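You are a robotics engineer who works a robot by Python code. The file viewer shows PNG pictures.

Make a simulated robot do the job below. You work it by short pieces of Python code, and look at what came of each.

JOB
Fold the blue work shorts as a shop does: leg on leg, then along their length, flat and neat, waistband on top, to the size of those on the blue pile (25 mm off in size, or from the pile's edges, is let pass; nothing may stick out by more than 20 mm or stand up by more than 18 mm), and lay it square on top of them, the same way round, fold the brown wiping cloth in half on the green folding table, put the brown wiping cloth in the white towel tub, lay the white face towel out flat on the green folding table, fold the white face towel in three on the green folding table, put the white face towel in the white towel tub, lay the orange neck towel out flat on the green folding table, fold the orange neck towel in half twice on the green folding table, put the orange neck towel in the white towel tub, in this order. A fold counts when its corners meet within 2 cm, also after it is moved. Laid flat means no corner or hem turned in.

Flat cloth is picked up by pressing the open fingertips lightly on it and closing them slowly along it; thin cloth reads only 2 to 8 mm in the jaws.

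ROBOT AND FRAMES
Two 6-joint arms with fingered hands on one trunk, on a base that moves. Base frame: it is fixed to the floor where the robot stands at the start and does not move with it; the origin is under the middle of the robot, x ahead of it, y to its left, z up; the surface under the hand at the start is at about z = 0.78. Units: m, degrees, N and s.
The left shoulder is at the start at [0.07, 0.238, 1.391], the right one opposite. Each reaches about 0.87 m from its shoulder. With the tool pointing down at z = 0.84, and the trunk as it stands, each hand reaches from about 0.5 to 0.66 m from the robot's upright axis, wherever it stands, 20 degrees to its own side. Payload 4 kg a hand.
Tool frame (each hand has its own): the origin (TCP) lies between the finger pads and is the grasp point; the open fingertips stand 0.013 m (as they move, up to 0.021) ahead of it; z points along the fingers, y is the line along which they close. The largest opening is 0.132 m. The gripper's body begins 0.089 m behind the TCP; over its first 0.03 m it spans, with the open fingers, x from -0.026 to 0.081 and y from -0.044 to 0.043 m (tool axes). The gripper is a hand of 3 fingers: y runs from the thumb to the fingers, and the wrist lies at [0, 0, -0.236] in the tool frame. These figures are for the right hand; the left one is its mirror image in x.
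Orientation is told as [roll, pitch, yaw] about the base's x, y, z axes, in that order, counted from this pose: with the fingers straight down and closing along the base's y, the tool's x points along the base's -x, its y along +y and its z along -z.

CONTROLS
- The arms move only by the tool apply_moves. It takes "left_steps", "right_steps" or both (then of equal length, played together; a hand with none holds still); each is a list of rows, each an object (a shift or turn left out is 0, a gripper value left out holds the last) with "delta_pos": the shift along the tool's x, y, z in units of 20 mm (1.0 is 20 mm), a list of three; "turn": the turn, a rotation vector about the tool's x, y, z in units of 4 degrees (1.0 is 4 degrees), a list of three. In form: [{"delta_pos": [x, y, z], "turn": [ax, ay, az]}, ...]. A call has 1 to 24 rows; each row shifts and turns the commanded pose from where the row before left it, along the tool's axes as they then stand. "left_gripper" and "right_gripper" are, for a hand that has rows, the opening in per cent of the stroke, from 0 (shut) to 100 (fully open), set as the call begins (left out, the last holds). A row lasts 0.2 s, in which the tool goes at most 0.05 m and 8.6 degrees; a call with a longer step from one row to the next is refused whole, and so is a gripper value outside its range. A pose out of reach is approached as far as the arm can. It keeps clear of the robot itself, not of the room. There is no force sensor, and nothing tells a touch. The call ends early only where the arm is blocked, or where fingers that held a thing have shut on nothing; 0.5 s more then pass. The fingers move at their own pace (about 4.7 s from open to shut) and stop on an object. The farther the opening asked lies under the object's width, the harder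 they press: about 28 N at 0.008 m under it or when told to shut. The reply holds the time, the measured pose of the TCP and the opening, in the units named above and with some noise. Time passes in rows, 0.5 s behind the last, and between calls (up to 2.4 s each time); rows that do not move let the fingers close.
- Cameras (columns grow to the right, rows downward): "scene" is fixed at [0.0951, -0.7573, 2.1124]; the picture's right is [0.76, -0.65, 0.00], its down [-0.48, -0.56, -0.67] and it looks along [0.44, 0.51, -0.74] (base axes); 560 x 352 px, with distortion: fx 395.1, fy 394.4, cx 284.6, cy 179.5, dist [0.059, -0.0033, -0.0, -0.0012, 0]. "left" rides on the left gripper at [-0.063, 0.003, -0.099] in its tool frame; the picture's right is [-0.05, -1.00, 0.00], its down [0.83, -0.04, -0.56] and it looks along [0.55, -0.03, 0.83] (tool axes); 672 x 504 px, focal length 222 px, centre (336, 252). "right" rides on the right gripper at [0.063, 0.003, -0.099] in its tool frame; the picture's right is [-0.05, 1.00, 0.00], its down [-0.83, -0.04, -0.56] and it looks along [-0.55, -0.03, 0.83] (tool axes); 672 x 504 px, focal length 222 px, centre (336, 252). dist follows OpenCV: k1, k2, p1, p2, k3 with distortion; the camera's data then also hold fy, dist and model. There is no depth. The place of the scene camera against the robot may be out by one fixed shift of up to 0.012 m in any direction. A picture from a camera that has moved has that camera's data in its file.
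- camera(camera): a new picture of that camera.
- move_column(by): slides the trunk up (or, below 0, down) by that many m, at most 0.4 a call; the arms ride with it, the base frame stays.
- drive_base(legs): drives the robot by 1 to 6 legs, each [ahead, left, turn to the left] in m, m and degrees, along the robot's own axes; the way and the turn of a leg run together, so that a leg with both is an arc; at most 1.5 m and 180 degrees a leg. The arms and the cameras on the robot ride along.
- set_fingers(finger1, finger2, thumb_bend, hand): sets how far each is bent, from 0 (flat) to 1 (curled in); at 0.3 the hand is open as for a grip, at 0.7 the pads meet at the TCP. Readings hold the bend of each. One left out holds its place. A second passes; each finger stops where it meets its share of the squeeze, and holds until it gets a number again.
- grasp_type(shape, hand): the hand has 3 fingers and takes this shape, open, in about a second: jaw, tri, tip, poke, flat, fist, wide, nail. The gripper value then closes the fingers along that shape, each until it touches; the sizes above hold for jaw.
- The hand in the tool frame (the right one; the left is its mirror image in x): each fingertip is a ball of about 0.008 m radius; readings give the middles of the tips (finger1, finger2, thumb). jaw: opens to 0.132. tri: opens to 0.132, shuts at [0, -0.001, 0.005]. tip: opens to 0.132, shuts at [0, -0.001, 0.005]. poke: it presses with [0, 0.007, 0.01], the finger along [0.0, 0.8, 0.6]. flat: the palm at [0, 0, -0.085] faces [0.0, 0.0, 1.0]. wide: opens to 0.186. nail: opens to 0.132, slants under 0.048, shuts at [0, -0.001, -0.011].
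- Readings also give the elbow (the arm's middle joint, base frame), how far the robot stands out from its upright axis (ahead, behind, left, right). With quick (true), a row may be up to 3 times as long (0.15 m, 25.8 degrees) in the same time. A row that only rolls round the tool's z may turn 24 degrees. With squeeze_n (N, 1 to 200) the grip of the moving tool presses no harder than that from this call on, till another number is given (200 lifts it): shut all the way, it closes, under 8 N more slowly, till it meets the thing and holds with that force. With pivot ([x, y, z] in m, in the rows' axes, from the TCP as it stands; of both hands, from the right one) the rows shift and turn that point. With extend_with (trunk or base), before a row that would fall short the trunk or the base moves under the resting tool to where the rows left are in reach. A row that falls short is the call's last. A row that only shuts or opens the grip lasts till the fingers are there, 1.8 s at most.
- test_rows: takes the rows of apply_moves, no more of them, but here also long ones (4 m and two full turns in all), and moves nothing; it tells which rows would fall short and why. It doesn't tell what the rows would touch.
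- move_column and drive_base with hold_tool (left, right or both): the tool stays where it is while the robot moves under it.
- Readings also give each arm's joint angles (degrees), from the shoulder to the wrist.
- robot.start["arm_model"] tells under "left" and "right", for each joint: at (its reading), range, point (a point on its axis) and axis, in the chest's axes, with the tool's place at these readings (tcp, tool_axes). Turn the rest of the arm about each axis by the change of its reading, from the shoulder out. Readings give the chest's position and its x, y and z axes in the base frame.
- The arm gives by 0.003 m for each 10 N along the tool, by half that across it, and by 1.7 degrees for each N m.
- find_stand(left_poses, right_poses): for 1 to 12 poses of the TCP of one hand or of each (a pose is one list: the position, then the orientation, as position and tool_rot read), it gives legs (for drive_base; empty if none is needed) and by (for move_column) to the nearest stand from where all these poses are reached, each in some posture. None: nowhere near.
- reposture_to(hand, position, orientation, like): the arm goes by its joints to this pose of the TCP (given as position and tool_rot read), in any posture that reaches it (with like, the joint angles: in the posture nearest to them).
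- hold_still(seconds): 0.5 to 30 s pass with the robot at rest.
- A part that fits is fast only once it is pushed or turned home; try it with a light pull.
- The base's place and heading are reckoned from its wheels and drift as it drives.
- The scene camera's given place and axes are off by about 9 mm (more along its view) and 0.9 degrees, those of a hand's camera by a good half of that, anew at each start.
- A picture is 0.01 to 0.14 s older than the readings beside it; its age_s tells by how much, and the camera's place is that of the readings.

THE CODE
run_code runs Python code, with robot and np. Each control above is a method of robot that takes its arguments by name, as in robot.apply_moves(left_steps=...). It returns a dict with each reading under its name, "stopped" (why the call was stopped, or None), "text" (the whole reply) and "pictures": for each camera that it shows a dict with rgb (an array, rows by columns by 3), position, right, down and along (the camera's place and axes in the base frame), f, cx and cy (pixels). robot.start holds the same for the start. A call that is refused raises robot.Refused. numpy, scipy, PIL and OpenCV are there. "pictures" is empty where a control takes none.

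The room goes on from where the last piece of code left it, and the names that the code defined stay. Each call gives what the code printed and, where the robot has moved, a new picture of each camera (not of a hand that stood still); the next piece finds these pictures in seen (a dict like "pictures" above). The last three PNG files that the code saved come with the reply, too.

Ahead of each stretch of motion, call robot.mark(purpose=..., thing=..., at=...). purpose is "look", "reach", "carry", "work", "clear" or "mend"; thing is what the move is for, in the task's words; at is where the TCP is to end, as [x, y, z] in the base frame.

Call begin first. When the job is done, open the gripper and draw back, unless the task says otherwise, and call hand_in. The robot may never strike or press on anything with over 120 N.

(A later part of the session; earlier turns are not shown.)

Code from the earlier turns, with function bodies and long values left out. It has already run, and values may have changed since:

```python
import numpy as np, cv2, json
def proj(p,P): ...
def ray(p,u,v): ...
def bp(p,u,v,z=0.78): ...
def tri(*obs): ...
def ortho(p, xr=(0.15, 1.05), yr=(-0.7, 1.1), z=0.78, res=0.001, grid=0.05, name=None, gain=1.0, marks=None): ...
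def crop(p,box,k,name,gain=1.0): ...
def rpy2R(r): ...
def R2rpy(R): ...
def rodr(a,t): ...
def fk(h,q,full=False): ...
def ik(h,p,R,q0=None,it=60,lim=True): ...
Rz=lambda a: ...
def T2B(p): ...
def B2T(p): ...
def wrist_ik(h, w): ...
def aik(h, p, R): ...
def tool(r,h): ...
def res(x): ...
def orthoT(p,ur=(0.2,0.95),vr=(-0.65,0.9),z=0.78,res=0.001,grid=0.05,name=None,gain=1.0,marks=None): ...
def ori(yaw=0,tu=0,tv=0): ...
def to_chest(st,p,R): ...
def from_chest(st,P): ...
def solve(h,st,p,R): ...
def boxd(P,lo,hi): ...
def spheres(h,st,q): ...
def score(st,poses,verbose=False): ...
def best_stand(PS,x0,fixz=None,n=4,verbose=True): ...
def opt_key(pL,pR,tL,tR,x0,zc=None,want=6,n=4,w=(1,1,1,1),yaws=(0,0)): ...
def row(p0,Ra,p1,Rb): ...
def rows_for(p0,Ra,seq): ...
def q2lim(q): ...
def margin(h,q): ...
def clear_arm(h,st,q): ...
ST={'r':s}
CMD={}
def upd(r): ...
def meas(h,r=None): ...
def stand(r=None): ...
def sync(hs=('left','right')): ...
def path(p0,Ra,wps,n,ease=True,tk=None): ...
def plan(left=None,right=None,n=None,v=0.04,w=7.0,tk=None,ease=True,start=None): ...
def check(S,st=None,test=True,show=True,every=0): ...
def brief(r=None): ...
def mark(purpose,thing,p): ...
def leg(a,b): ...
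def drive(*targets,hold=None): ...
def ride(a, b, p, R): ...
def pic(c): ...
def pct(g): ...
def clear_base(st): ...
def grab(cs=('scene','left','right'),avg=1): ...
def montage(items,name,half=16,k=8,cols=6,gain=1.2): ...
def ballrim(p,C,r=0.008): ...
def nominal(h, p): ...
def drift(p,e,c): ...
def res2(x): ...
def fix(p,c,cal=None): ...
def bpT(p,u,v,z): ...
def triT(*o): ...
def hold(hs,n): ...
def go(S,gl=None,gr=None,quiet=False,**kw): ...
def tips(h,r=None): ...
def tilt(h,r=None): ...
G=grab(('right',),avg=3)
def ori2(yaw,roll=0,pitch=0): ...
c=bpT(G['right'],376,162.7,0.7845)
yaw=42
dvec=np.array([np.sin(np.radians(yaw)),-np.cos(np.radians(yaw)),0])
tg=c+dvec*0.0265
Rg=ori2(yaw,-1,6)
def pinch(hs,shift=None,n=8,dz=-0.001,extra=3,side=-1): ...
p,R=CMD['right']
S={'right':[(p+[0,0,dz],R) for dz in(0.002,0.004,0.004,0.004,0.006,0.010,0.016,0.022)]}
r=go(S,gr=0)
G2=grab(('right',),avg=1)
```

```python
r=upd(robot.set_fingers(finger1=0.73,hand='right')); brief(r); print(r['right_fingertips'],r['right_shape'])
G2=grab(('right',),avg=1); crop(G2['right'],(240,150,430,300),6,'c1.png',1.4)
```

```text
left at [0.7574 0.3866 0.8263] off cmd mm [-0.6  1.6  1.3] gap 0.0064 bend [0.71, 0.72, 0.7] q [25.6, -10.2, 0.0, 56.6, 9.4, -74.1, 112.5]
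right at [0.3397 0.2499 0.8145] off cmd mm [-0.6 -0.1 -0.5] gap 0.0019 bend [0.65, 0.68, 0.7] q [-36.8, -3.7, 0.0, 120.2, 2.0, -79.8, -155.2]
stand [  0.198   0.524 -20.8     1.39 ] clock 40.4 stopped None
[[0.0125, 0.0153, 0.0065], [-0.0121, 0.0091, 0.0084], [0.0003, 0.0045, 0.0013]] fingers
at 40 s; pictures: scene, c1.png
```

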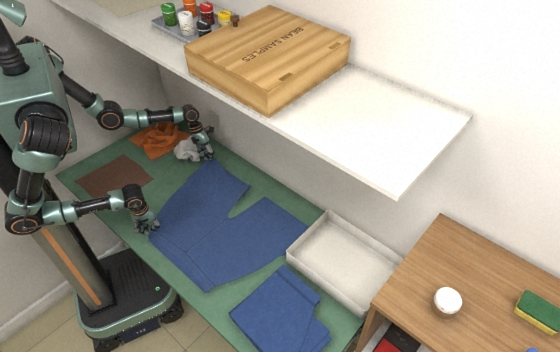

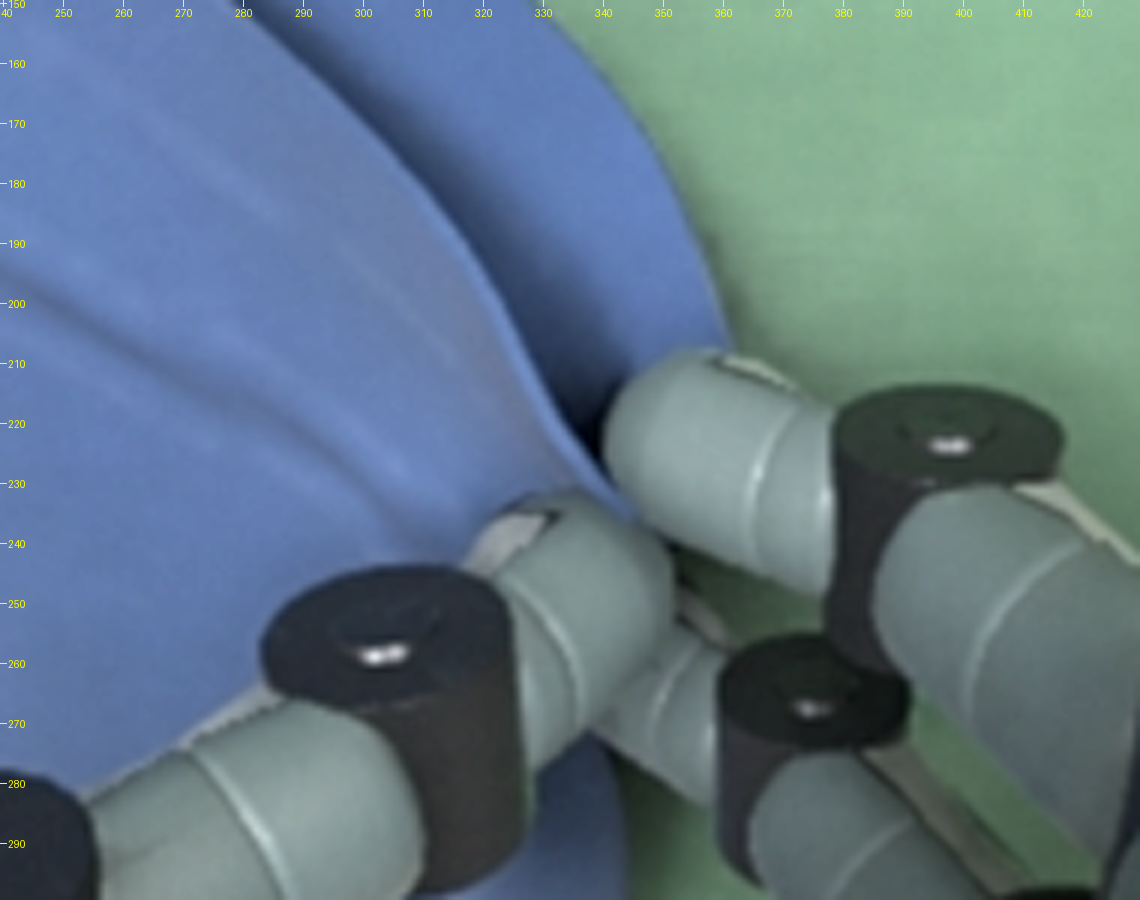

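```python
def best_tilt(h,st,p,yaw=0,pref=(0,0),want=2.0,wu=1.0,show=True):
    best=None
    for tu in range(-30,46,3):
        for tv in range(-54,55,3):
            c=wu*(tu-pref[0])**2+(tv-pref[1])**2
            if best is not None and c>=best[0]: continue
            q=solve(h,st,p,ori(yaw,tu,tv))
            if q is None or margin(h,q).min()<want: continue
            if min(clear_arm(h,st,q).values())<0.012: continue
            best=(c,tu,tv,q.round(0))
    if show: print(h,np.round(st,3),p,'->',None if best is None else best[1:])
    return None if best is None else best[1:3]
st=stand()
best_tilt('left',st,[0.757,0.387,0.945],pref=(0,-20)); best_tilt('right',st,[0.333,0.262,0.91],35)
for v,z in((0.33,1.0),(0.293,1.02),(0.25,1.035)): best_tilt('left',st,[0.757,v,z],pref=(0,-20))
best_tilt('right',st,[0.33,0.253,0.925],20)
for st2 in([0.19,0.30,-25,1.39],[0.18,0.22,-29,1.39],[0.178,0.14,-32,1.39]):
    for p in([0.757,0.04,1.03],[0.757,-0.07,0.95],[0.757,-0.145,0.805]): best_tilt('left',st2,p)
    for p in([0.325,0.035,0.92],[0.322,-0.01,0.87],[0.32,-0.035,0.808]): best_tilt('right',st2,p,-30,pref=(0,15))
```

```text
left [  0.198   0.524 -20.8     1.39 ] [0.757, 0.387, 0.945] -> (-6, -21, array([ 29., -10.,  72.,  13., -98., 118.]))
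right [  0.198   0.524 -20.8     1.39 ] [0.333, 0.262, 0.91] -> (6, 6, array([ -40.,   -6.,  138.,    4.,  -96., -149.]))
left [  0.198   0.524 -20.8     1.39 ] [0.757, 0.33, 1.0] -> (-12, -24, array([  39.,  -13.,   63.,   17., -101.,  123.]))
left [  0.198   0.524 -20.8     1.39 ] [0.757, 0.293, 1.02] -> (-15, -24, array([ 47., -16.,  52.,  18., -99., 125.]))
left [  0.198   0.524 -20.8     1.39 ] [0.757, 0.25, 1.035] -> (-18, -24, array([ 60., -17.,  30.,  21., -92., 126.]))
right [  0.198   0.524 -20.8     1.39 ] [0.33, 0.253, 0.925] -> (0, 6, array([ -34.,   -5.,  139.,    1., -107., -133.]))
left [  0.19   0.3  -25.     1.39] [0.757, 0.04, 1.03] -> (-12, -6, array([ 63., -18.,  27.,   5., -97., 132.]))
left [  0.19   0.3  -25.     1.39] [0.757, -0.07, 0.95] -> (-6, -48, array([ 54., -15.,  17.,  42., -54., 105.]))
left [  0.19   0.3  -25.     1.39] [0.757, -0.145, 0.805] -> None
right [  0.19   0.3  -25.     1.39] [0.325, 0.035, 0.92] -> (0, 15, array([ -27.,   -0.,  133.,   14., -111.,  -80.]))
right [  0.19   0.3  -25.     1.39] [0.322, -0.01, 0.87] -> (0, 15, array([ -26.,   14.,  122.,   27., -100.,  -76.]))
right [  0.19   0.3  -25.     1.39] [0.32, -0.035, 0.808] -> (0, 15, array([-23.,  15., 108.,  28., -90., -81.]))
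left [  0.18   0.22 -29.     1.39] [0.757, 0.04, 1.03] -> (0, -6, array([  37.,  -13.,   77.,   -6., -111.,  124.]))
left [  0.18   0.22 -29.     1.39] [0.757, -0.07, 0.95] -> (0, -3, array([ 61., -18.,  17.,  -7., -77., 137.]))
left [  0.18   0.22 -29.     1.39] [0.757, -0.145, 0.805] -> None
right [  0.18   0.22 -29.     1.39] [0.325, 0.035, 0.92] -> (12, 33, array([ -33.,   -5.,  130.,   31., -103.,  -86.]))
right [  0.18   0.22 -29.     1.39] [0.322, -0.01, 0.87] -> (6, 21, array([ -29.,   -7.,  123.,   15., -100.,  -90.]))
right [  0.18   0.22 -29.     1.39] [0.32, -0.035, 0.808] -> (0, 18, array([-24.,  -5., 109.,  11., -95., -90.]))
left [  0.178   0.14  -32.      1.39 ] [0.757, 0.04, 1.03] -> (12, 0, array([  23.,   -8.,  100.,  -15., -113.,  117.]))
left [  0.178   0.14  -32.      1.39 ] [0.757, -0.07, 0.95] -> (0, 0, array([ 39., -12.,  60., -10., -99., 128.]))
left [  0.178   0.14  -32.      1.39 ] [0.757, -0.145, 0.805] -> (12, -15, array([ 42., -14.,  24.,  -8., -48., 134.]))
right [  0.178   0.14  -32.      1.39 ] [0.325, 0.035, 0.92] -> (27, 54, array([ -38.,   -7.,  118.,   54.,  -92., -100.]))
right [  0.178   0.14  -32.      1.39 ] [0.322, -0.01, 0.87] -> (15, 42, array([-32.,  -7., 115.,  37., -96., -95.]))
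right [  0.178   0.14  -32.      1.39 ] [0.32, -0.035, 0.808] -> (9, 36, array([-26.,  -6., 104.,  29., -92., -97.]))
at 40 s; pictures: none, as the robot has not moved
```

```python
Lg=([0.755,0.385,0.945],ori(0,-6,-23)); Rg=([0.336,0.260,0.91],ori(35,6,8))
S=plan([Lg],[Rg],v=0.014)
if check(S):
    mark('work','blue work shorts',Lg[0])
    r=go(S); print(r['right_fingertips'],r['left_fingertips'])
    G=grab(('scene',),avg=4); crop(G['scene'],(120,110,330,310),5,'c2.png',1.4); orthoT(G['scene'],(0.2,0.92),(-0.4,0.6),z=0.785,res=0.0008,name='o1.png',gain=1.3)
```

```text
rows 12 tight: {'left j2': (1.715, 3), 'right j2': (5.047, 0), 'right chest': (0.027, 11), 'left back': (0.045, 11), 'right j3': (6.544, 11)}
every row is in reach
left at [0.7548 0.3861 0.9464] off cmd mm [-0.2  1.1  1.4] gap 0.0064 bend [0.71, 0.72, 0.7] q [27.3, -9.9, 0.0, 75.1, 14.7, -97.6, 117.6]
right at [0.3355 0.2595 0.9097] off cmd mm [-0.5 -0.5 -0.3] gap 0.0019 bend [0.66, 0.68, 0.7] q [-39.1, 0.0, 0.0, 138.2, 9.6, -95.9, -144.6]
stand [  0.198   0.523 -20.8     1.39 ] clock 43.2 stopped None
[[0.0122, 0.0142, 0.0062], [-0.0119, 0.0079, 0.0082], [0.0005, 0.0028, 0.0017]] [[-0.0119, 0.0061, 0.0025], [0.0121, 0.0057, 0.0013], [-0.0004, -0.0046, 0.0005]]
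at 43 s; pictures: scene, right, left, c2.png, o1.png
```

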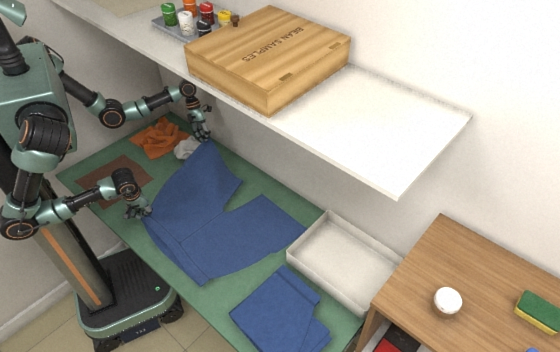

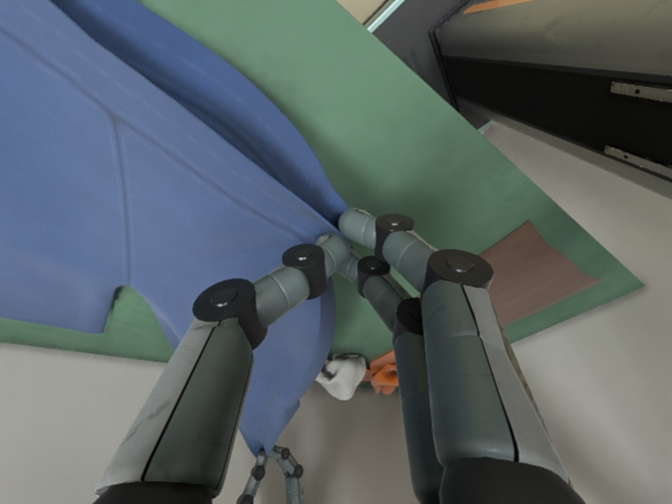

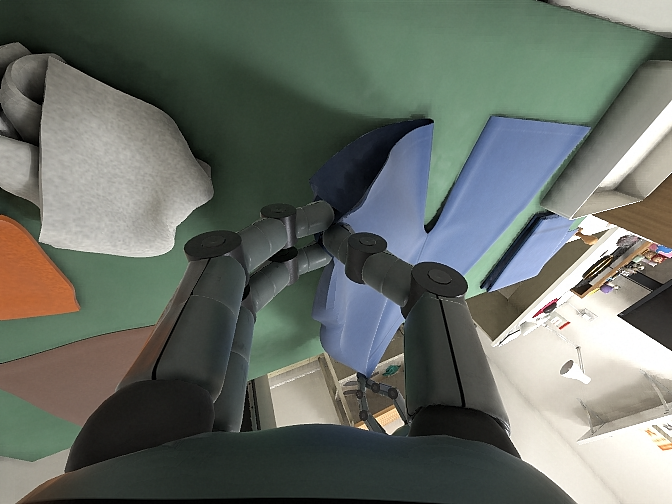

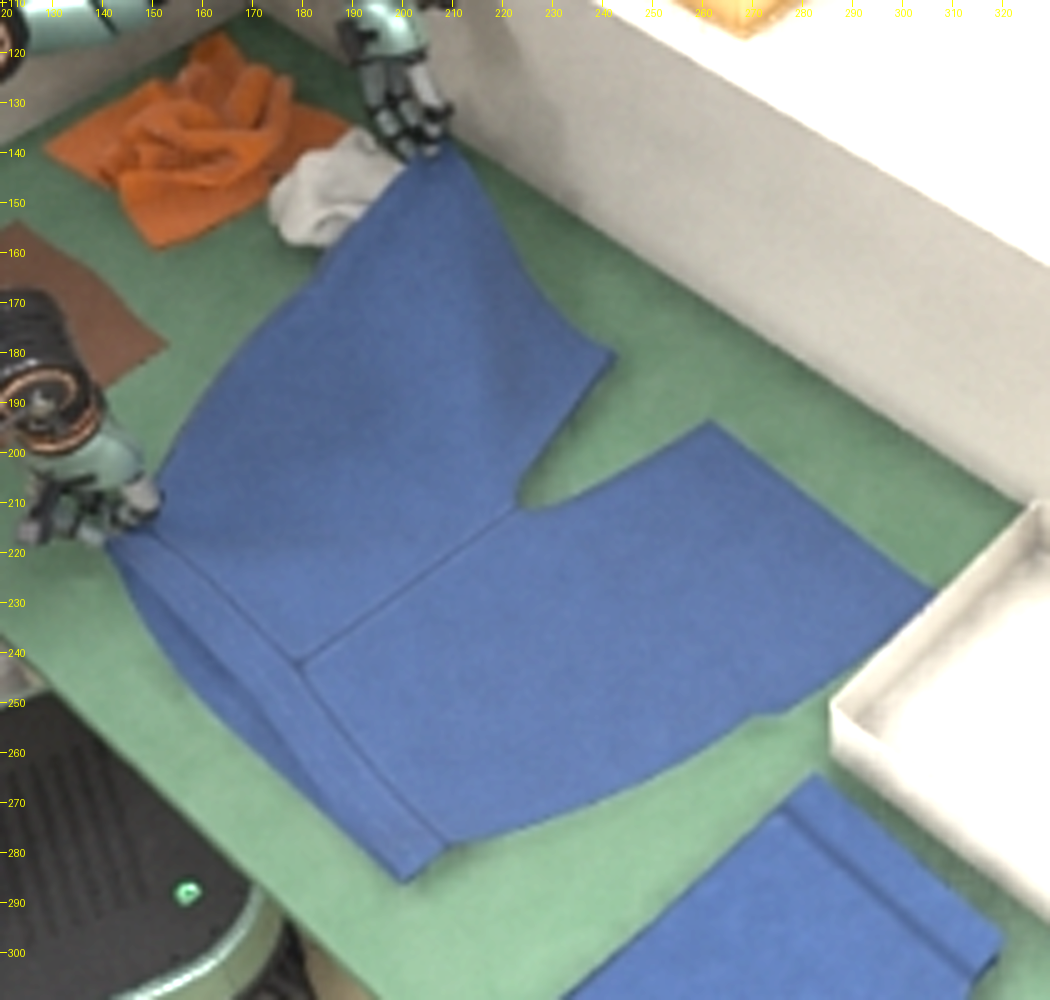

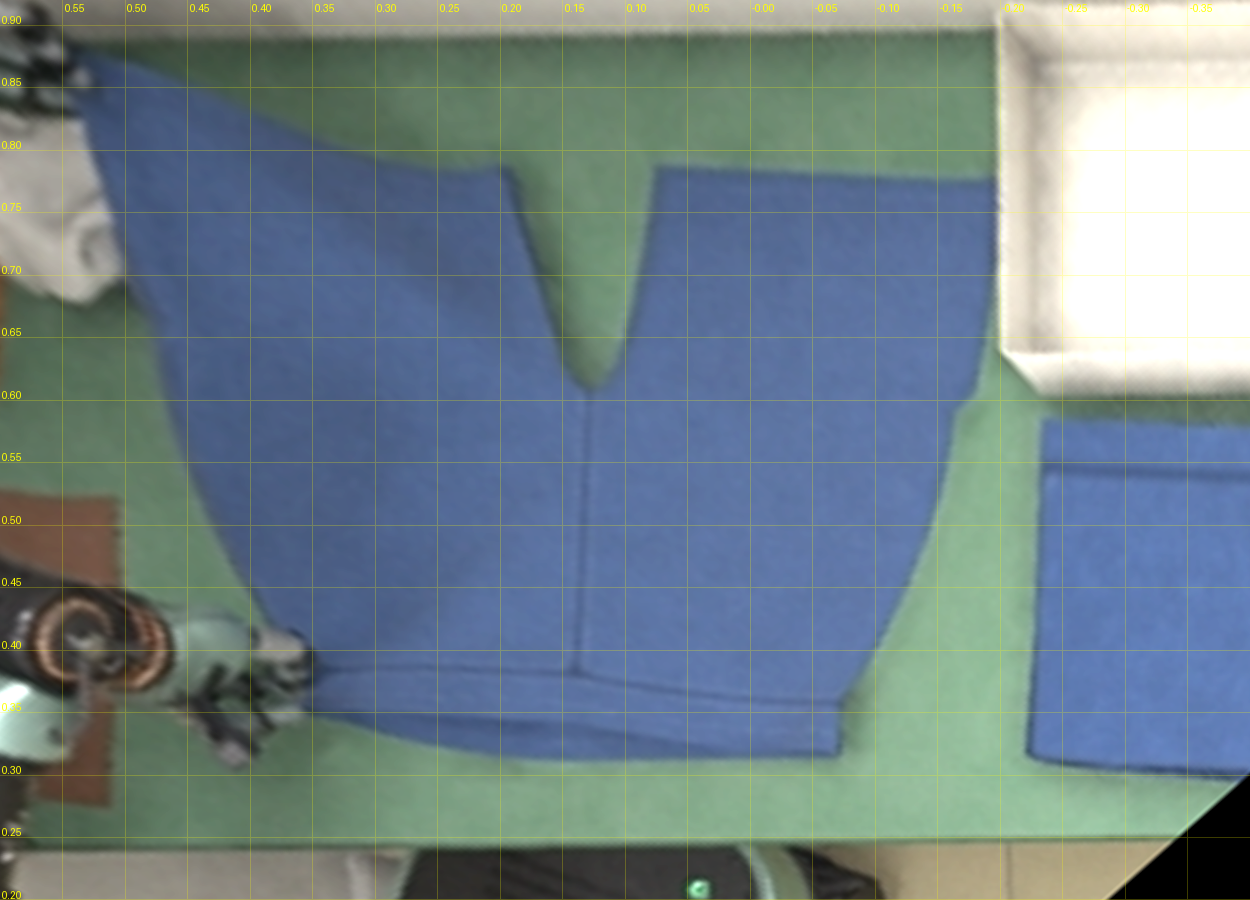

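```python
Lg=([0.753,0.355,1.025],ori(0,-9,-25)); Rg=([0.336,0.238,0.928],ori(15,4,13))
print(np.linalg.norm(np.array(Lg[0])-Rg[0]),np.linalg.norm(CMD['left'][0]-CMD['right'][0]))
S=plan([Lg],[Rg],v=0.014,w=5)
if check(S):
    mark('work','blue work shorts',Lg[0])
    r=go(S); print(r['right_fingertips'],r['left_fingertips'])
    G=grab(('scene',),avg=4); crop(G['scene'],(120,100,330,310),5,'c2.png',1.4); orthoT(G['scene'],(0.2,0.92),(-0.4,0.6),z=0.785,res=0.0008,name='o1.png',gain=1.3)
```

```text
0.44383217548979026 0.4386467827307069
rows 9 tight: {'left j2': (1.939, 8), 'left back': (0.043, 8), 'right j2': (8.951, 0), 'right j3': (6.464, 2), 'right chest': (0.03, 0), 'left j5': (8.235, 8)}
every row is in reach
left at [0.7519 0.3567 1.0266] off cmd mm [-1.1  1.7  1.6] gap 0.0058 bend [0.71, 0.72, 0.7] q [33.8, -12.8, 0.0, 78.1, 16.6, -107.7, 123.1]
right at [0.3362 0.2377 0.9273] off cmd mm [ 0.2 -0.3 -0.7] gap 0.0016 bend [0.66, 0.69, 0.7] q [-34.5, 19.8, 0.0, 137.8, 30.0, -98.0, -108.6]
stand [  0.198   0.523 -20.8     1.39 ] clock 46.3 stopped None
[[0.0122, 0.0142, 0.0062], [-0.0119, 0.0079, 0.0082], [0.0005, 0.0028, 0.0017]] [[-0.0119, 0.0061, 0.0025], [0.0121, 0.0057, 0.0013], [-0.0004, -0.0046, 0.0005]]
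at 46 s; pictures: scene, right, left, c2.png, o1.png
```

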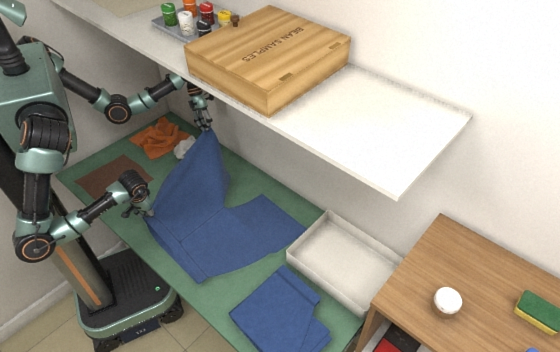

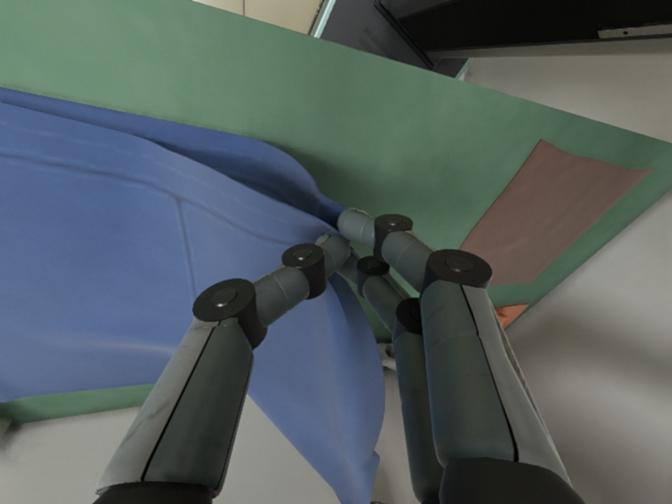

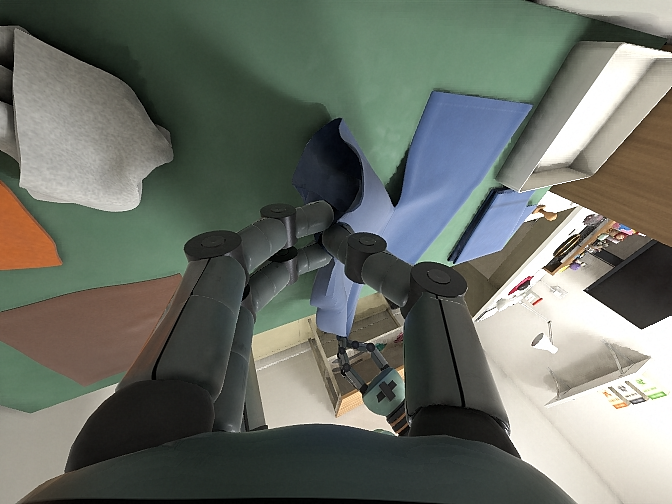

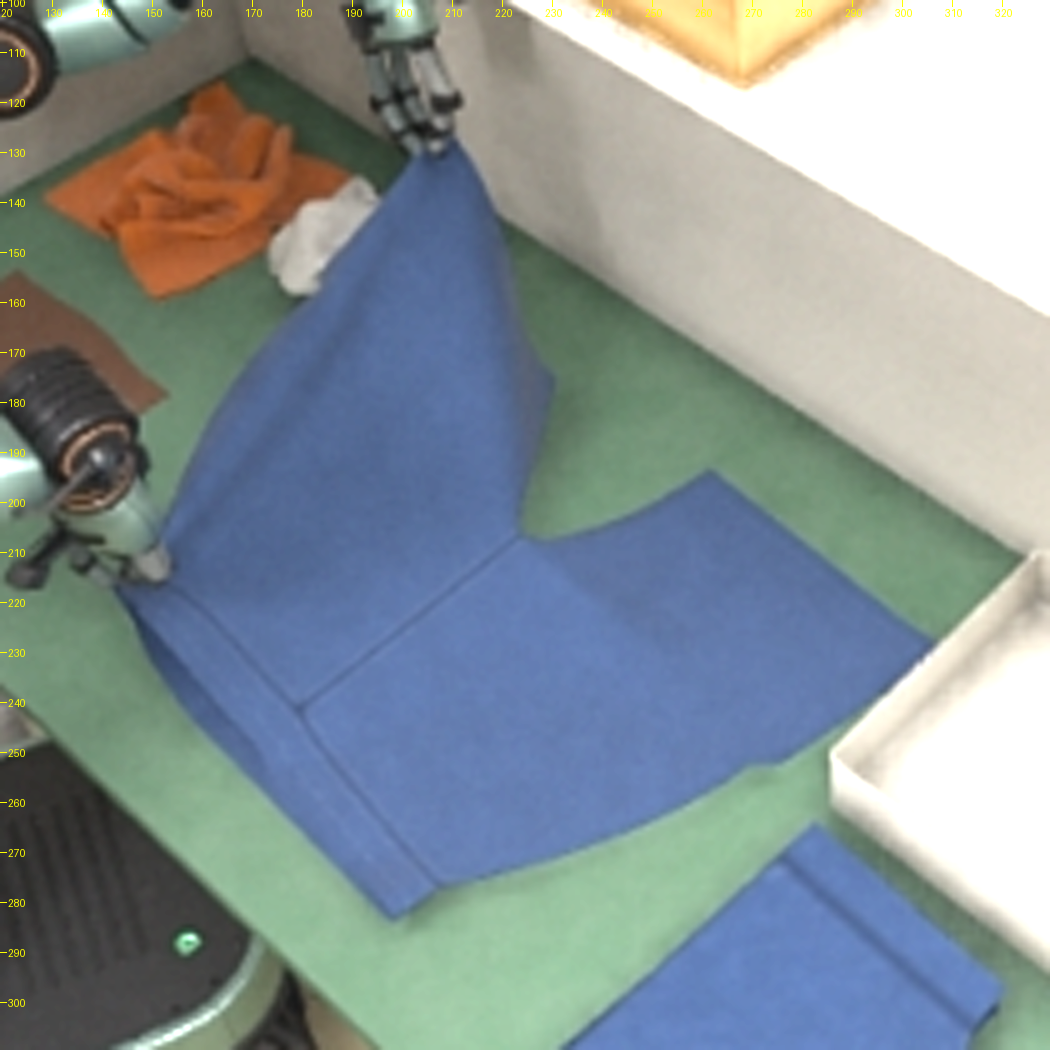

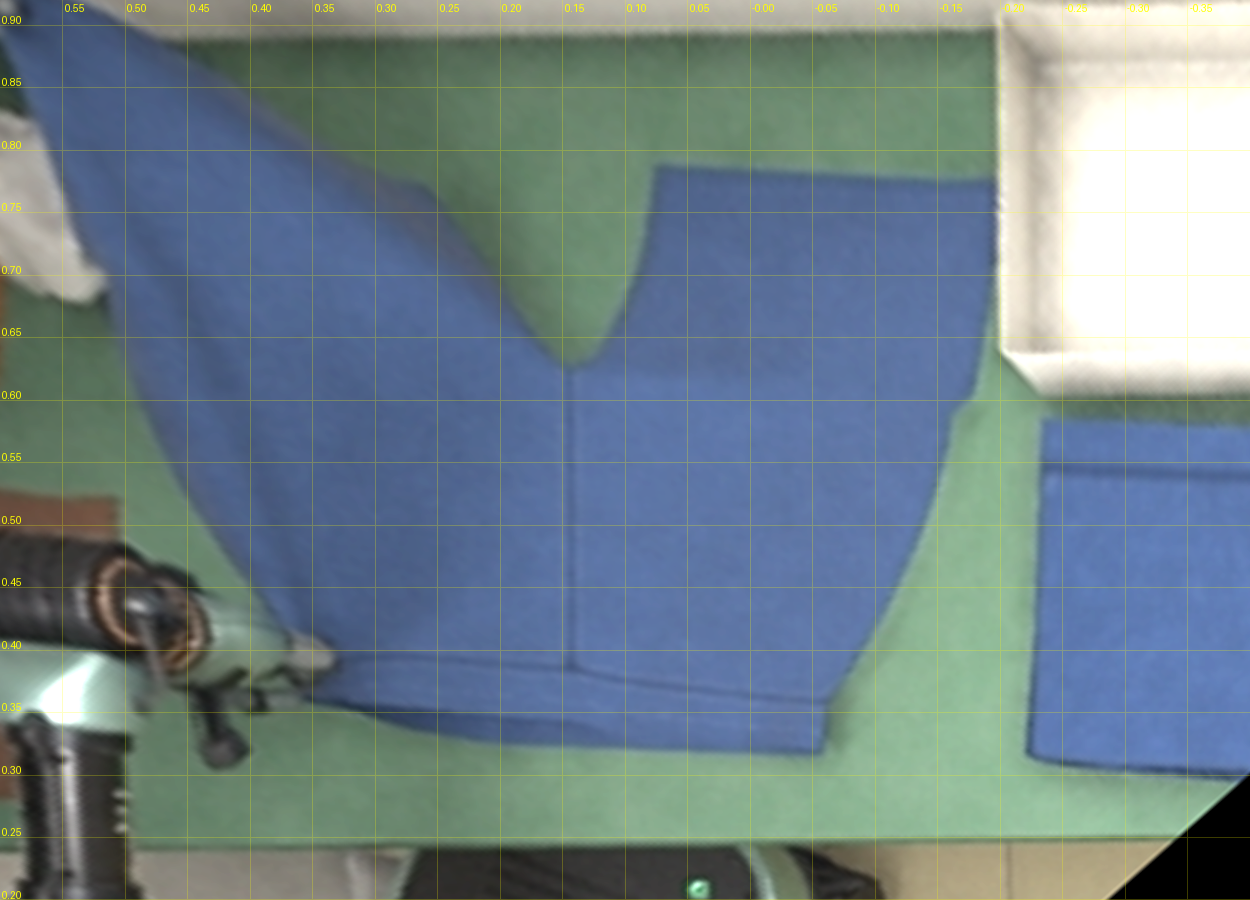

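```python
TUB=([0.60,-0.59,0.7],[0.885,-0.228,0.860])
for zc in(1.39,1.33):
    opt_key([0.748,-0.18,0.803],[0.33,-0.045,0.81],(5,-15),(5,30),[0.18,0.12,-30,1.35],zc=zc,n=2,want=2.5,yaws=(0,-25))
for st2 in([0.19,0.13,-29,1.39],[0.19,0.15,-30,1.39],[0.185,0.17,-32,1.39]):
    best_tilt('left',st2,[0.748,-0.18,0.803],pref=(5,-15))
    for p in([0.333,-0.005,0.89],[0.33,-0.045,0.81]): best_tilt('right',st2,p,-25,pref=(5,30))
```

```text
stand [  0.185   0.121 -31.162   1.39 ] tilts [  9. -20.   9.  38.] margin 2.5
  left [ 44. -14.  19.  -1. -44. 130.] {'back': 0.079, 'tub': 0.025}
  right [ -26.   -6.  104.   30.  -92. -101.] {'chest': 0.076}
  arm-arm 0.272
  base {'col': 0.008, 'wall': 0.399, 'rightleg': 0.322}
stand [  0.176   0.177 -35.282   1.33 ] tilts [  8. -18.   7.  33.] margin 2.5
  left [ 51. -15.  19.  -3. -52. 137.] {'back': 0.077, 'tub': 0.023}
  right [ -20.   -6.  112.   25. -107.  -97.] {'chest': 0.055}
  arm-arm 0.258
  base {'col': 0.008, 'wall': 0.34, 'rightleg': 0.374}
left [  0.19   0.13 -29.     1.39] [0.748, -0.18, 0.803] -> (6, -36, array([ 42., -12.,  17.,  29., -36., 105.]))
right [  0.19   0.13 -29.     1.39] [0.333, -0.005, 0.89] -> (12, 45, array([-33.,  -7., 119.,  39., -99., -95.]))
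right [  0.19   0.13 -29.     1.39] [0.33, -0.045, 0.81] -> (6, 33, array([-28.,  -7., 107.,  25., -92., -99.]))
left [  0.19   0.15 -30.     1.39] [0.748, -0.18, 0.803] -> (12, -39, array([ 37., -13.,  23.,  28., -30., 104.]))
right [  0.19   0.15 -30.     1.39] [0.333, -0.005, 0.89] -> (9, 42, array([ -30.,   -7.,  119.,   35., -103.,  -94.]))
right [  0.19   0.15 -30.     1.39] [0.33, -0.045, 0.81] -> (6, 30, array([-27.,  -6., 108.,  23., -92., -99.]))
left [  0.185   0.17  -32.      1.39 ] [0.748, -0.18, 0.803] -> (18, -45, array([ 37., -12.,  18.,  49., -19.,  84.]))
right [  0.185   0.17  -32.      1.39 ] [0.333, -0.005, 0.89] -> (12, 39, array([ -29.,   -6.,  119.,   34., -102.,  -95.]))
right [  0.185   0.17  -32.      1.39 ] [0.33, -0.045, 0.81] -> (6, 30, array([-23.,  -5., 105.,  24., -94., -99.]))
at 46 s; pictures: none, as the robot has not moved
```

```python
Lg=([0.750,0.285,1.02],ori(0,-12,-27)); Rg=([0.338,0.212,0.897],ori(-25,10,41))
S=plan([Lg],[Rg],v=0.02,w=6)
st=stand(); st1=st+[-0.004,-0.215,0,0]; st2=np.array([0.182,0.165,-33,1.39])
d=st1-st; d[2]=0;d=d[:3]
for k in np.linspace(0,1,4): print(round(score(st1+(st2-st1)*k,{'left':(Lg[0]+d,Lg[1]),'right':(Rg[0]+d,Rg[1])},k in(0,1)),1))
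if check(S):
    mark('work','blue work shorts',Lg[0]+d)
    r=go(S)
    if not r.get('bad'):
        drive(st1); print(ST['r']['right_fingertips'],ST['r']['left_fingertips'])
    G=grab(('scene',),avg=4); crop(G['scene'],(120,100,330,310),5,'c2.png',1.4)
```

```text
left [ 42. -17.  60.  17. -98. 125.] {'back': 0.045}
  right [-33.  44. 112.  82. -72. -83.] {}
  arm-arm 0.331
  base {'col': 0.023, 'wall': 0.228, 'rightleg': 0.524}
-0.7
5.2
3.7
  left [  21.   19.   93.   50. -107.  135.] {'back': 0.045}
  right [ -26.   -9.  118.   32. -107.  -96.] {'chest': 0.031}
  arm-arm 0.335
  base {'col': 0.007, 'wall': 0.354, 'rightleg': 0.364}
0.0
rows 12 tight: {'left j2': (-0.68, 11), 'left j5': (8.453, 0), 'left back': (0.041, 9), 'right j3': (7.625, 0)}
left hand would fall short: row 8, 9, 10, 11 (row 8: the arm would meet the robot's body; short by 0.006 m and 0.0 degrees; the last pose is in reach with the trunk moved by 0.05 m; with extend_with the robot looks for a place from which the rows are in reach)
at 47 s; pictures: scene
```

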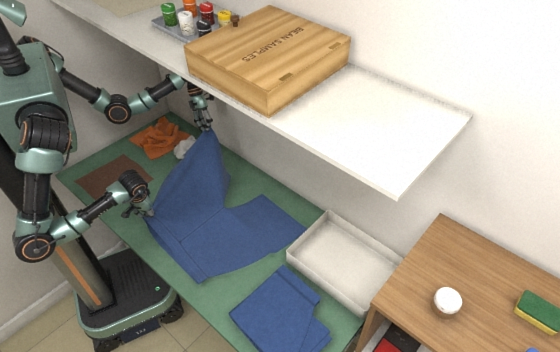

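```python
Lg=([0.751,0.288,1.02],ori(0,-12,-34)); Rg=([0.338,0.21,0.897],ori(-25,11,43))
S=plan([Lg],[Rg],v=0.02,w=6)
st2=np.array([0.180,0.168,-33,1.39])
for k in np.linspace(0,1,4): print(round(score(st1+(st2-st1)*k,{'left':(Lg[0]+d,Lg[1]),'right':(Rg[0]+d,Rg[1])}),1))
if check(S):
    mark('work','blue work shorts',Lg[0]+d)
    r=go(S)
    if not r.get('bad'):
        drive(st1); print(ST['r']['right_fingertips'],ST['r']['left_fingertips'])
    G=grab(('scene',),avg=4); crop(G['scene'],(120,100,330,310),5,'c2.png',1.4)
```

```text
0.8
5.4
4.1
2.8
rows 12 tight: {'left j2': (0.8, 11), 'left j5': (8.563, 0), 'left back': (0.041, 11), 'right j3': (7.666, 0)}
every row is in reach
left at [0.75   0.2892 1.0216] off cmd mm [-1.   1.2  1.6] gap 0.0051 bend [0.71, 0.72, 0.7] q [37.5, -15.0, 0.0, 66.5, 23.7, -97.4, 123.9]
right at [0.3378 0.2093 0.896 ] off cmd mm [-0.2 -0.7 -1. ] gap 0.0016 bend [0.66, 0.69, 0.7] q [-33.7, 45.8, 0.0, 110.4, 86.2, -70.7, -86.6]
stand [  0.198   0.522 -20.8     1.39 ] clock 50.1 stopped None
legs [[0.072, -0.202, 0.0]] took 2.2
left at [0.7466 0.081  1.0217] off cmd mm [0. 0. 0.] gap 0.0051 bend [0.71, 0.72, 0.7] q [37.5, -14.9, 0.0, 66.6, 23.9, -97.3, 123.9]
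right at [0.334  0.002  0.8959] off cmd mm [0. 0. 0.] gap 0.0016 bend [0.66, 0.69, 0.7] q [-33.8, 46.0, 0.0, 110.4, 86.3, -70.6, -86.6]
stand [  0.195   0.315 -20.8     1.39 ] clock 52.3 stopped None
[[0.0122, 0.0142, 0.0062], [-0.0116, 0.007, 0.0082], [0.0008, 0.0016, 0.0029]] [[-0.0122, 0.0058, 0.0046], [0.0123, 0.0067, 0.0029], [-0.0004, -0.0046, 0.0005]]
at 52 s; pictures: scene, right, left, c2.png
```

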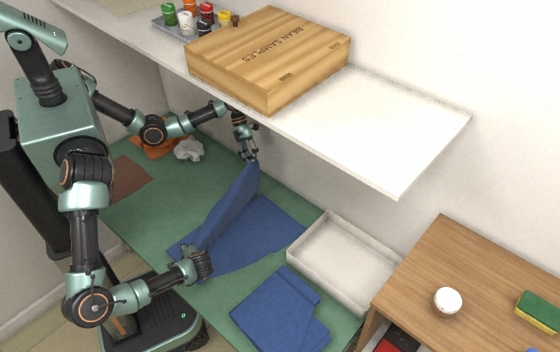

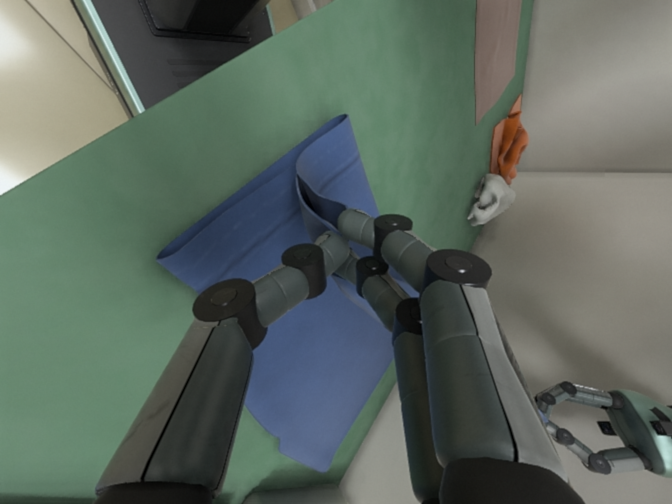

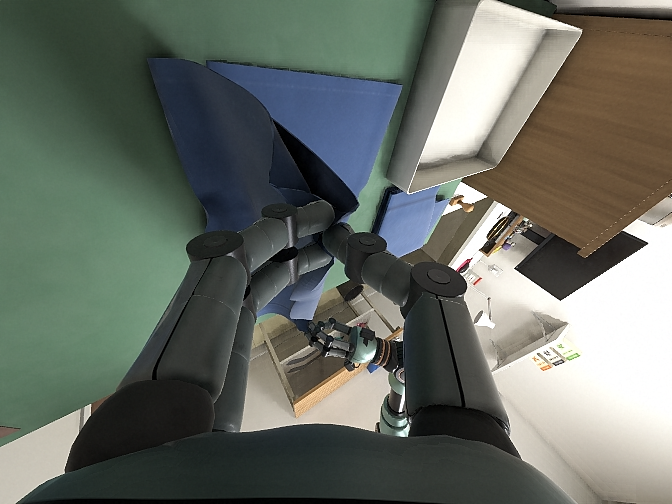

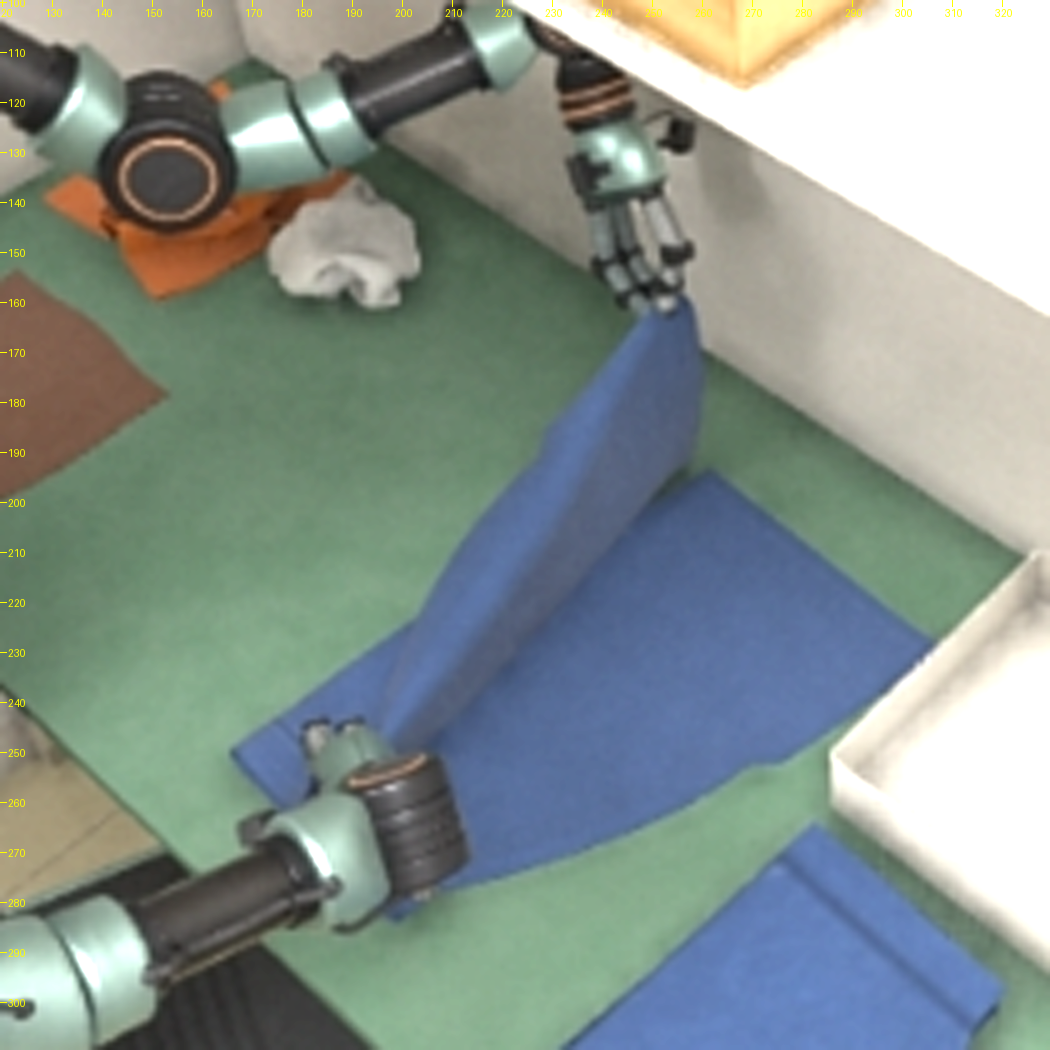

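```python
st=stand()
print([round(score(st+(st2-st)*k,{h:CMD[h] for h in CMD}),1) for k in np.linspace(0,1,5)])
drive(st2,hold='both'); print(ST['r']['right_fingertips'],ST['r']['left_fingertips'])
G=grab(avg=3)
orthoT(G['scene'],(0.2,0.92),(-0.4,0.4),z=0.785,res=0.0008,name='o1.png',gain=1.3)
orthoT(G['left'],(0.2,0.92),(-0.4,0.4),z=0.785,res=0.0008,name='o2.png',gain=1.2)
orthoT(G['right'],(0.2,0.92),(-0.4,0.4),z=0.785,res=0.0008,name='o3.png',gain=1.2)
```

```text
[np.float64(0.6), 5.5, 4.6, 3.7, np.float64(1.7)]
legs [[0.053, -0.139, -12.2]] took 5.0
left at [0.7494 0.0888 1.0216] off cmd mm [0. 0. 0.] gap 0.0051 bend [0.71, 0.72, 0.7] q [17.4, 24.2, 0.0, 95.2, 59.9, -99.1, 134.7]
right at [0.3372 0.0099 0.8962] off cmd mm [0. 0. 0.] gap 0.0016 bend [0.66, 0.69, 0.7] q [-26.2, -6.9, 0.0, 117.1, 36.2, -105.6, -94.7]
stand [  0.183   0.178 -33.      1.39 ] clock 57.3 stopped None
[[0.0122, 0.0142, 0.0062], [-0.0116, 0.007, 0.0082], [0.0008, 0.0016, 0.0029]] [[-0.0122, 0.0058, 0.0046], [0.0123, 0.0067, 0.0029], [-0.0004, -0.0046, 0.0005]]
at 57 s; pictures: scene, right, left, o1.png, o2.png, o3.png
```

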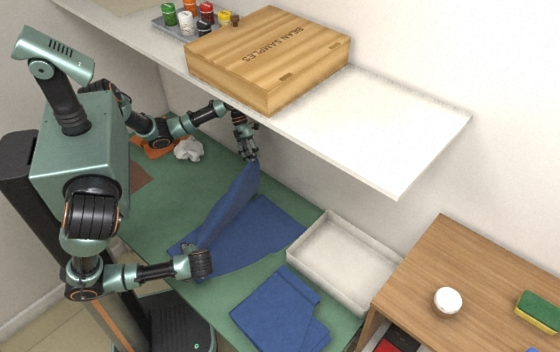

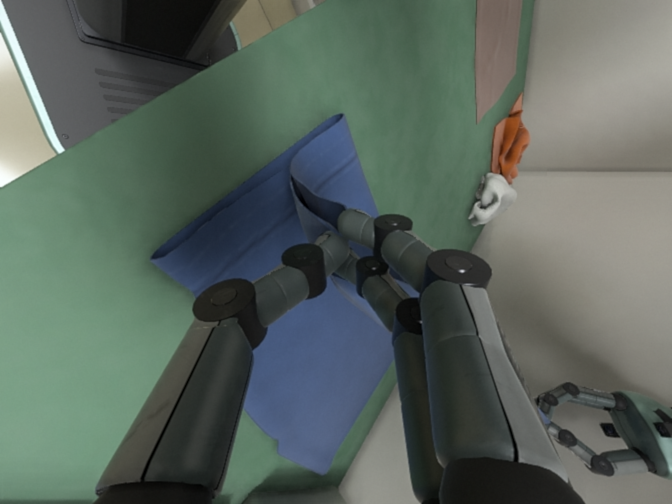

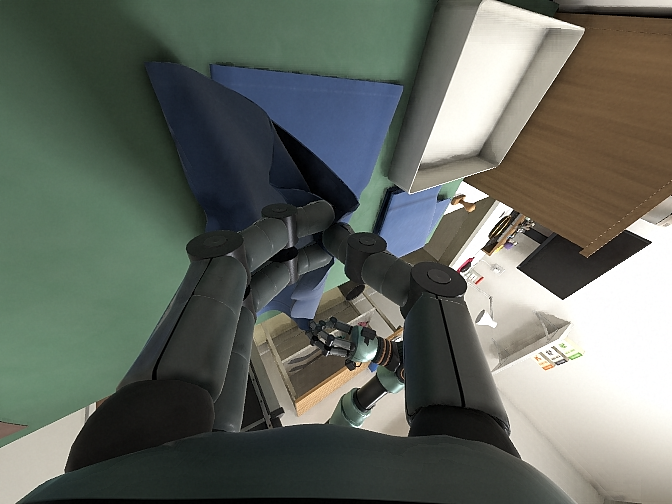

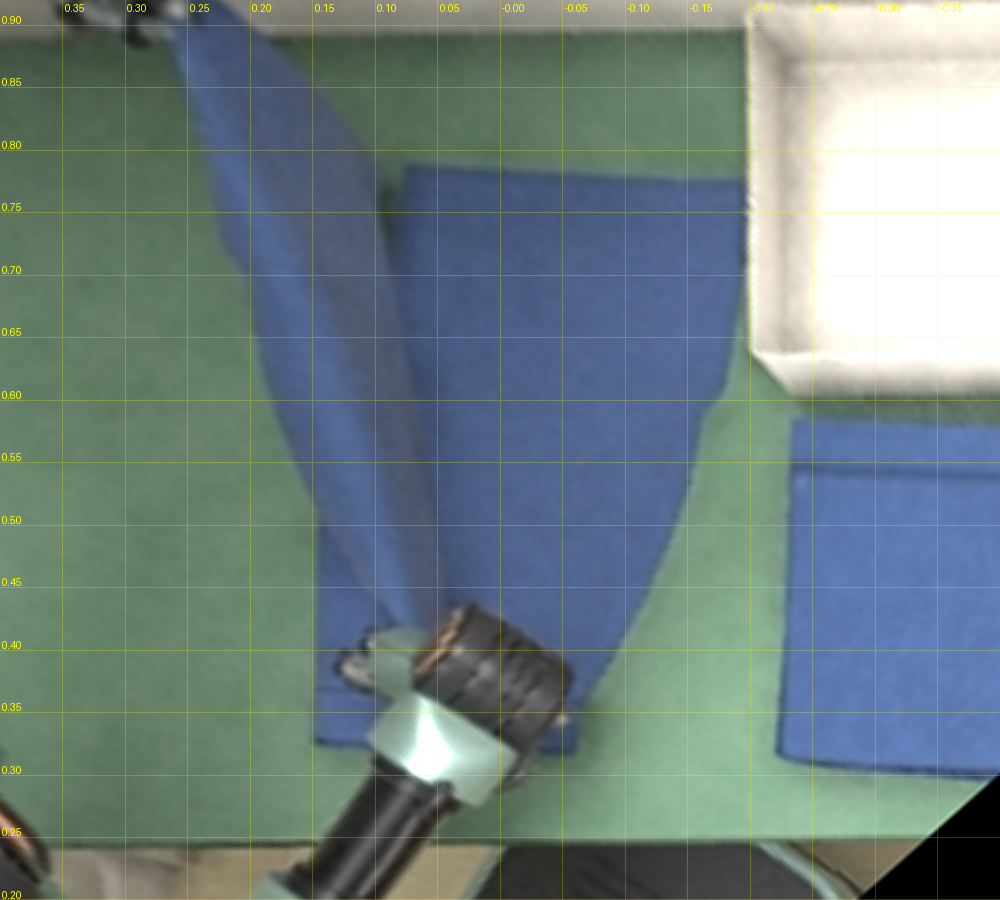

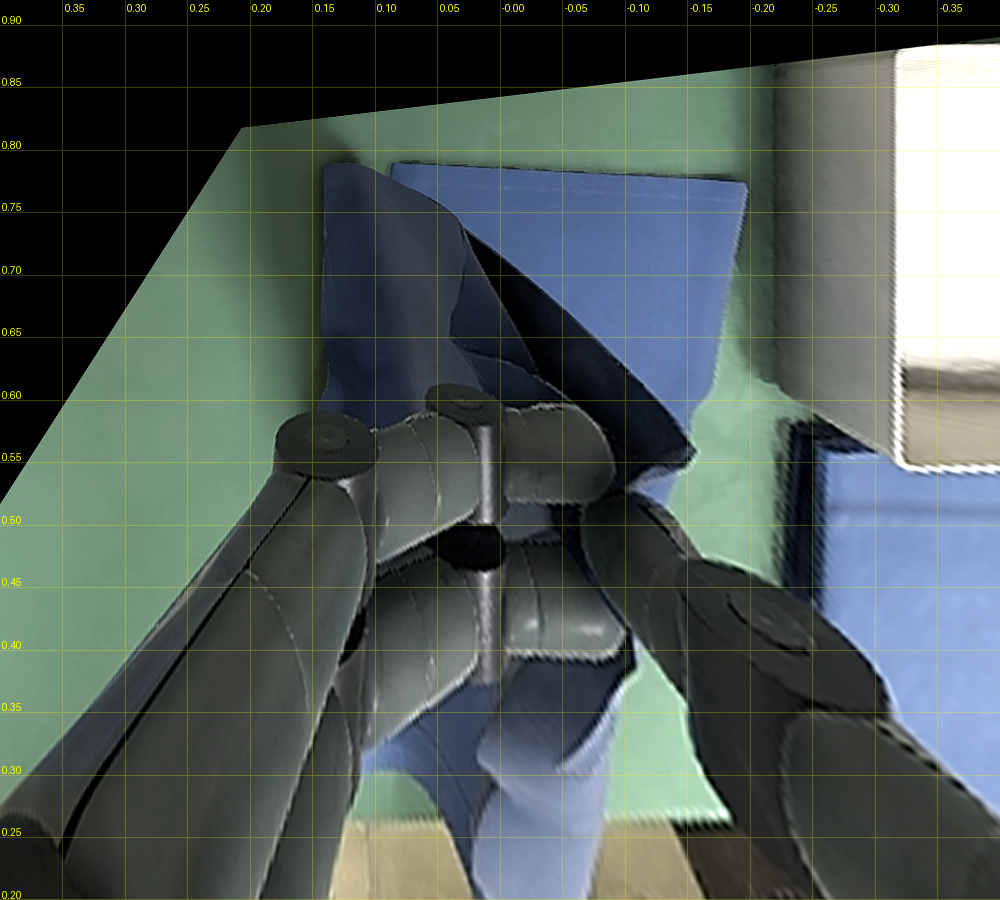

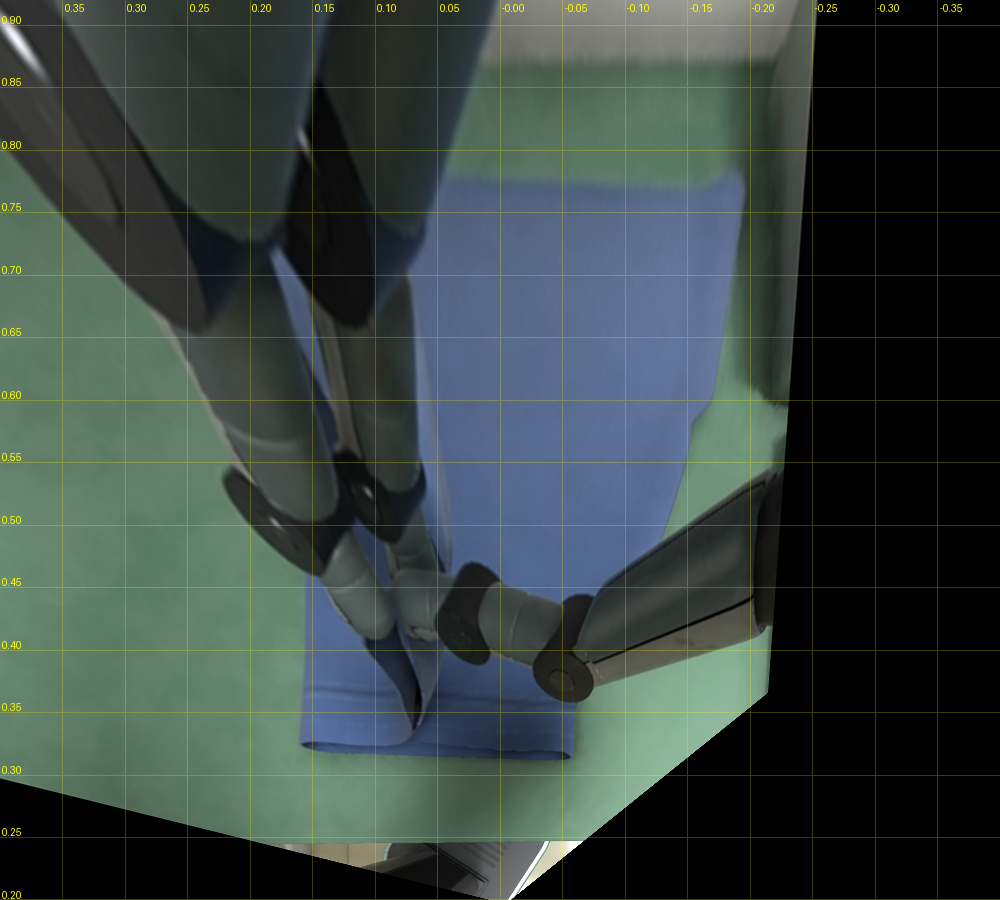

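```python
DRIFT=np.array([0.0,0.004,0.0])
st=stand(); st3=st-[0,0,0,0.055]
Lm=([0.750,-0.10,0.955],ori(0,0,-14)); Rm=([0.328,-0.028,0.878],ori(-25,8,37))
Le=([0.748,-0.183,0.812],ori(0,9,-22)); Re=([0.323,-0.048,0.812],ori(-25,6,31))
best_tilt('left',st,Lm[0],pref=(0,-10)); best_tilt('left',st3,Le[0],pref=(5,-12)); best_tilt('right',st3,Re[0],-25,pref=(5,20)); best_tilt('right',st,Rm[0],-25,pref=(5,20))
S=plan([([0.75,0.0,1.01],ori(0,-5,-22)),Lm],[([0.333,-0.008,0.89],ori(-25,10,41)),Rm],v=0.02,w=5); ok=check(S)
dz=np.array([0,0,0.055])
S2=plan([Le],[Re],v=0.015,start={'left':(Lm[0]-dz,Lm[1]),'right':(Rm[0]-dz,Rm[1])}); check(S2,st3)
```

```text
left [  0.183   0.178 -33.      1.39 ] [0.75, -0.1, 0.955] -> (-3, -9, array([ 43., -13.,  52.,  -1., -92., 132.]))
left [  0.183   0.178 -33.      1.335] [0.748, -0.183, 0.812] -> (6, -24, array([ 47., -15.,  24.,   4., -51., 131.]))
right [  0.183   0.178 -33.      1.335] [0.323, -0.048, 0.812] -> (6, 27, array([ -25.,   -6.,  118.,   20., -103.,  -97.]))
right [  0.183   0.178 -33.      1.39 ] [0.328, -0.028, 0.878] -> (12, 30, array([-29.,  -6., 121.,  26., -99., -98.]))
rows 14 tight: {'left back': (0.042, 0), 'right j2': (2.382, 0), 'right j5': (9.573, 0), 'right chest': (0.041, 0), 'left j5': (8.979, 5), 'left j2': (1.785, 13)}
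every row is in reach
rows 12 tight: {'left j2': (-0.479, 7), 'right j2': (6.158, 11), 'right j5': (10.468, 0), 'left tub': (0.023, 11)}
at 57 s; pictures: scene
```

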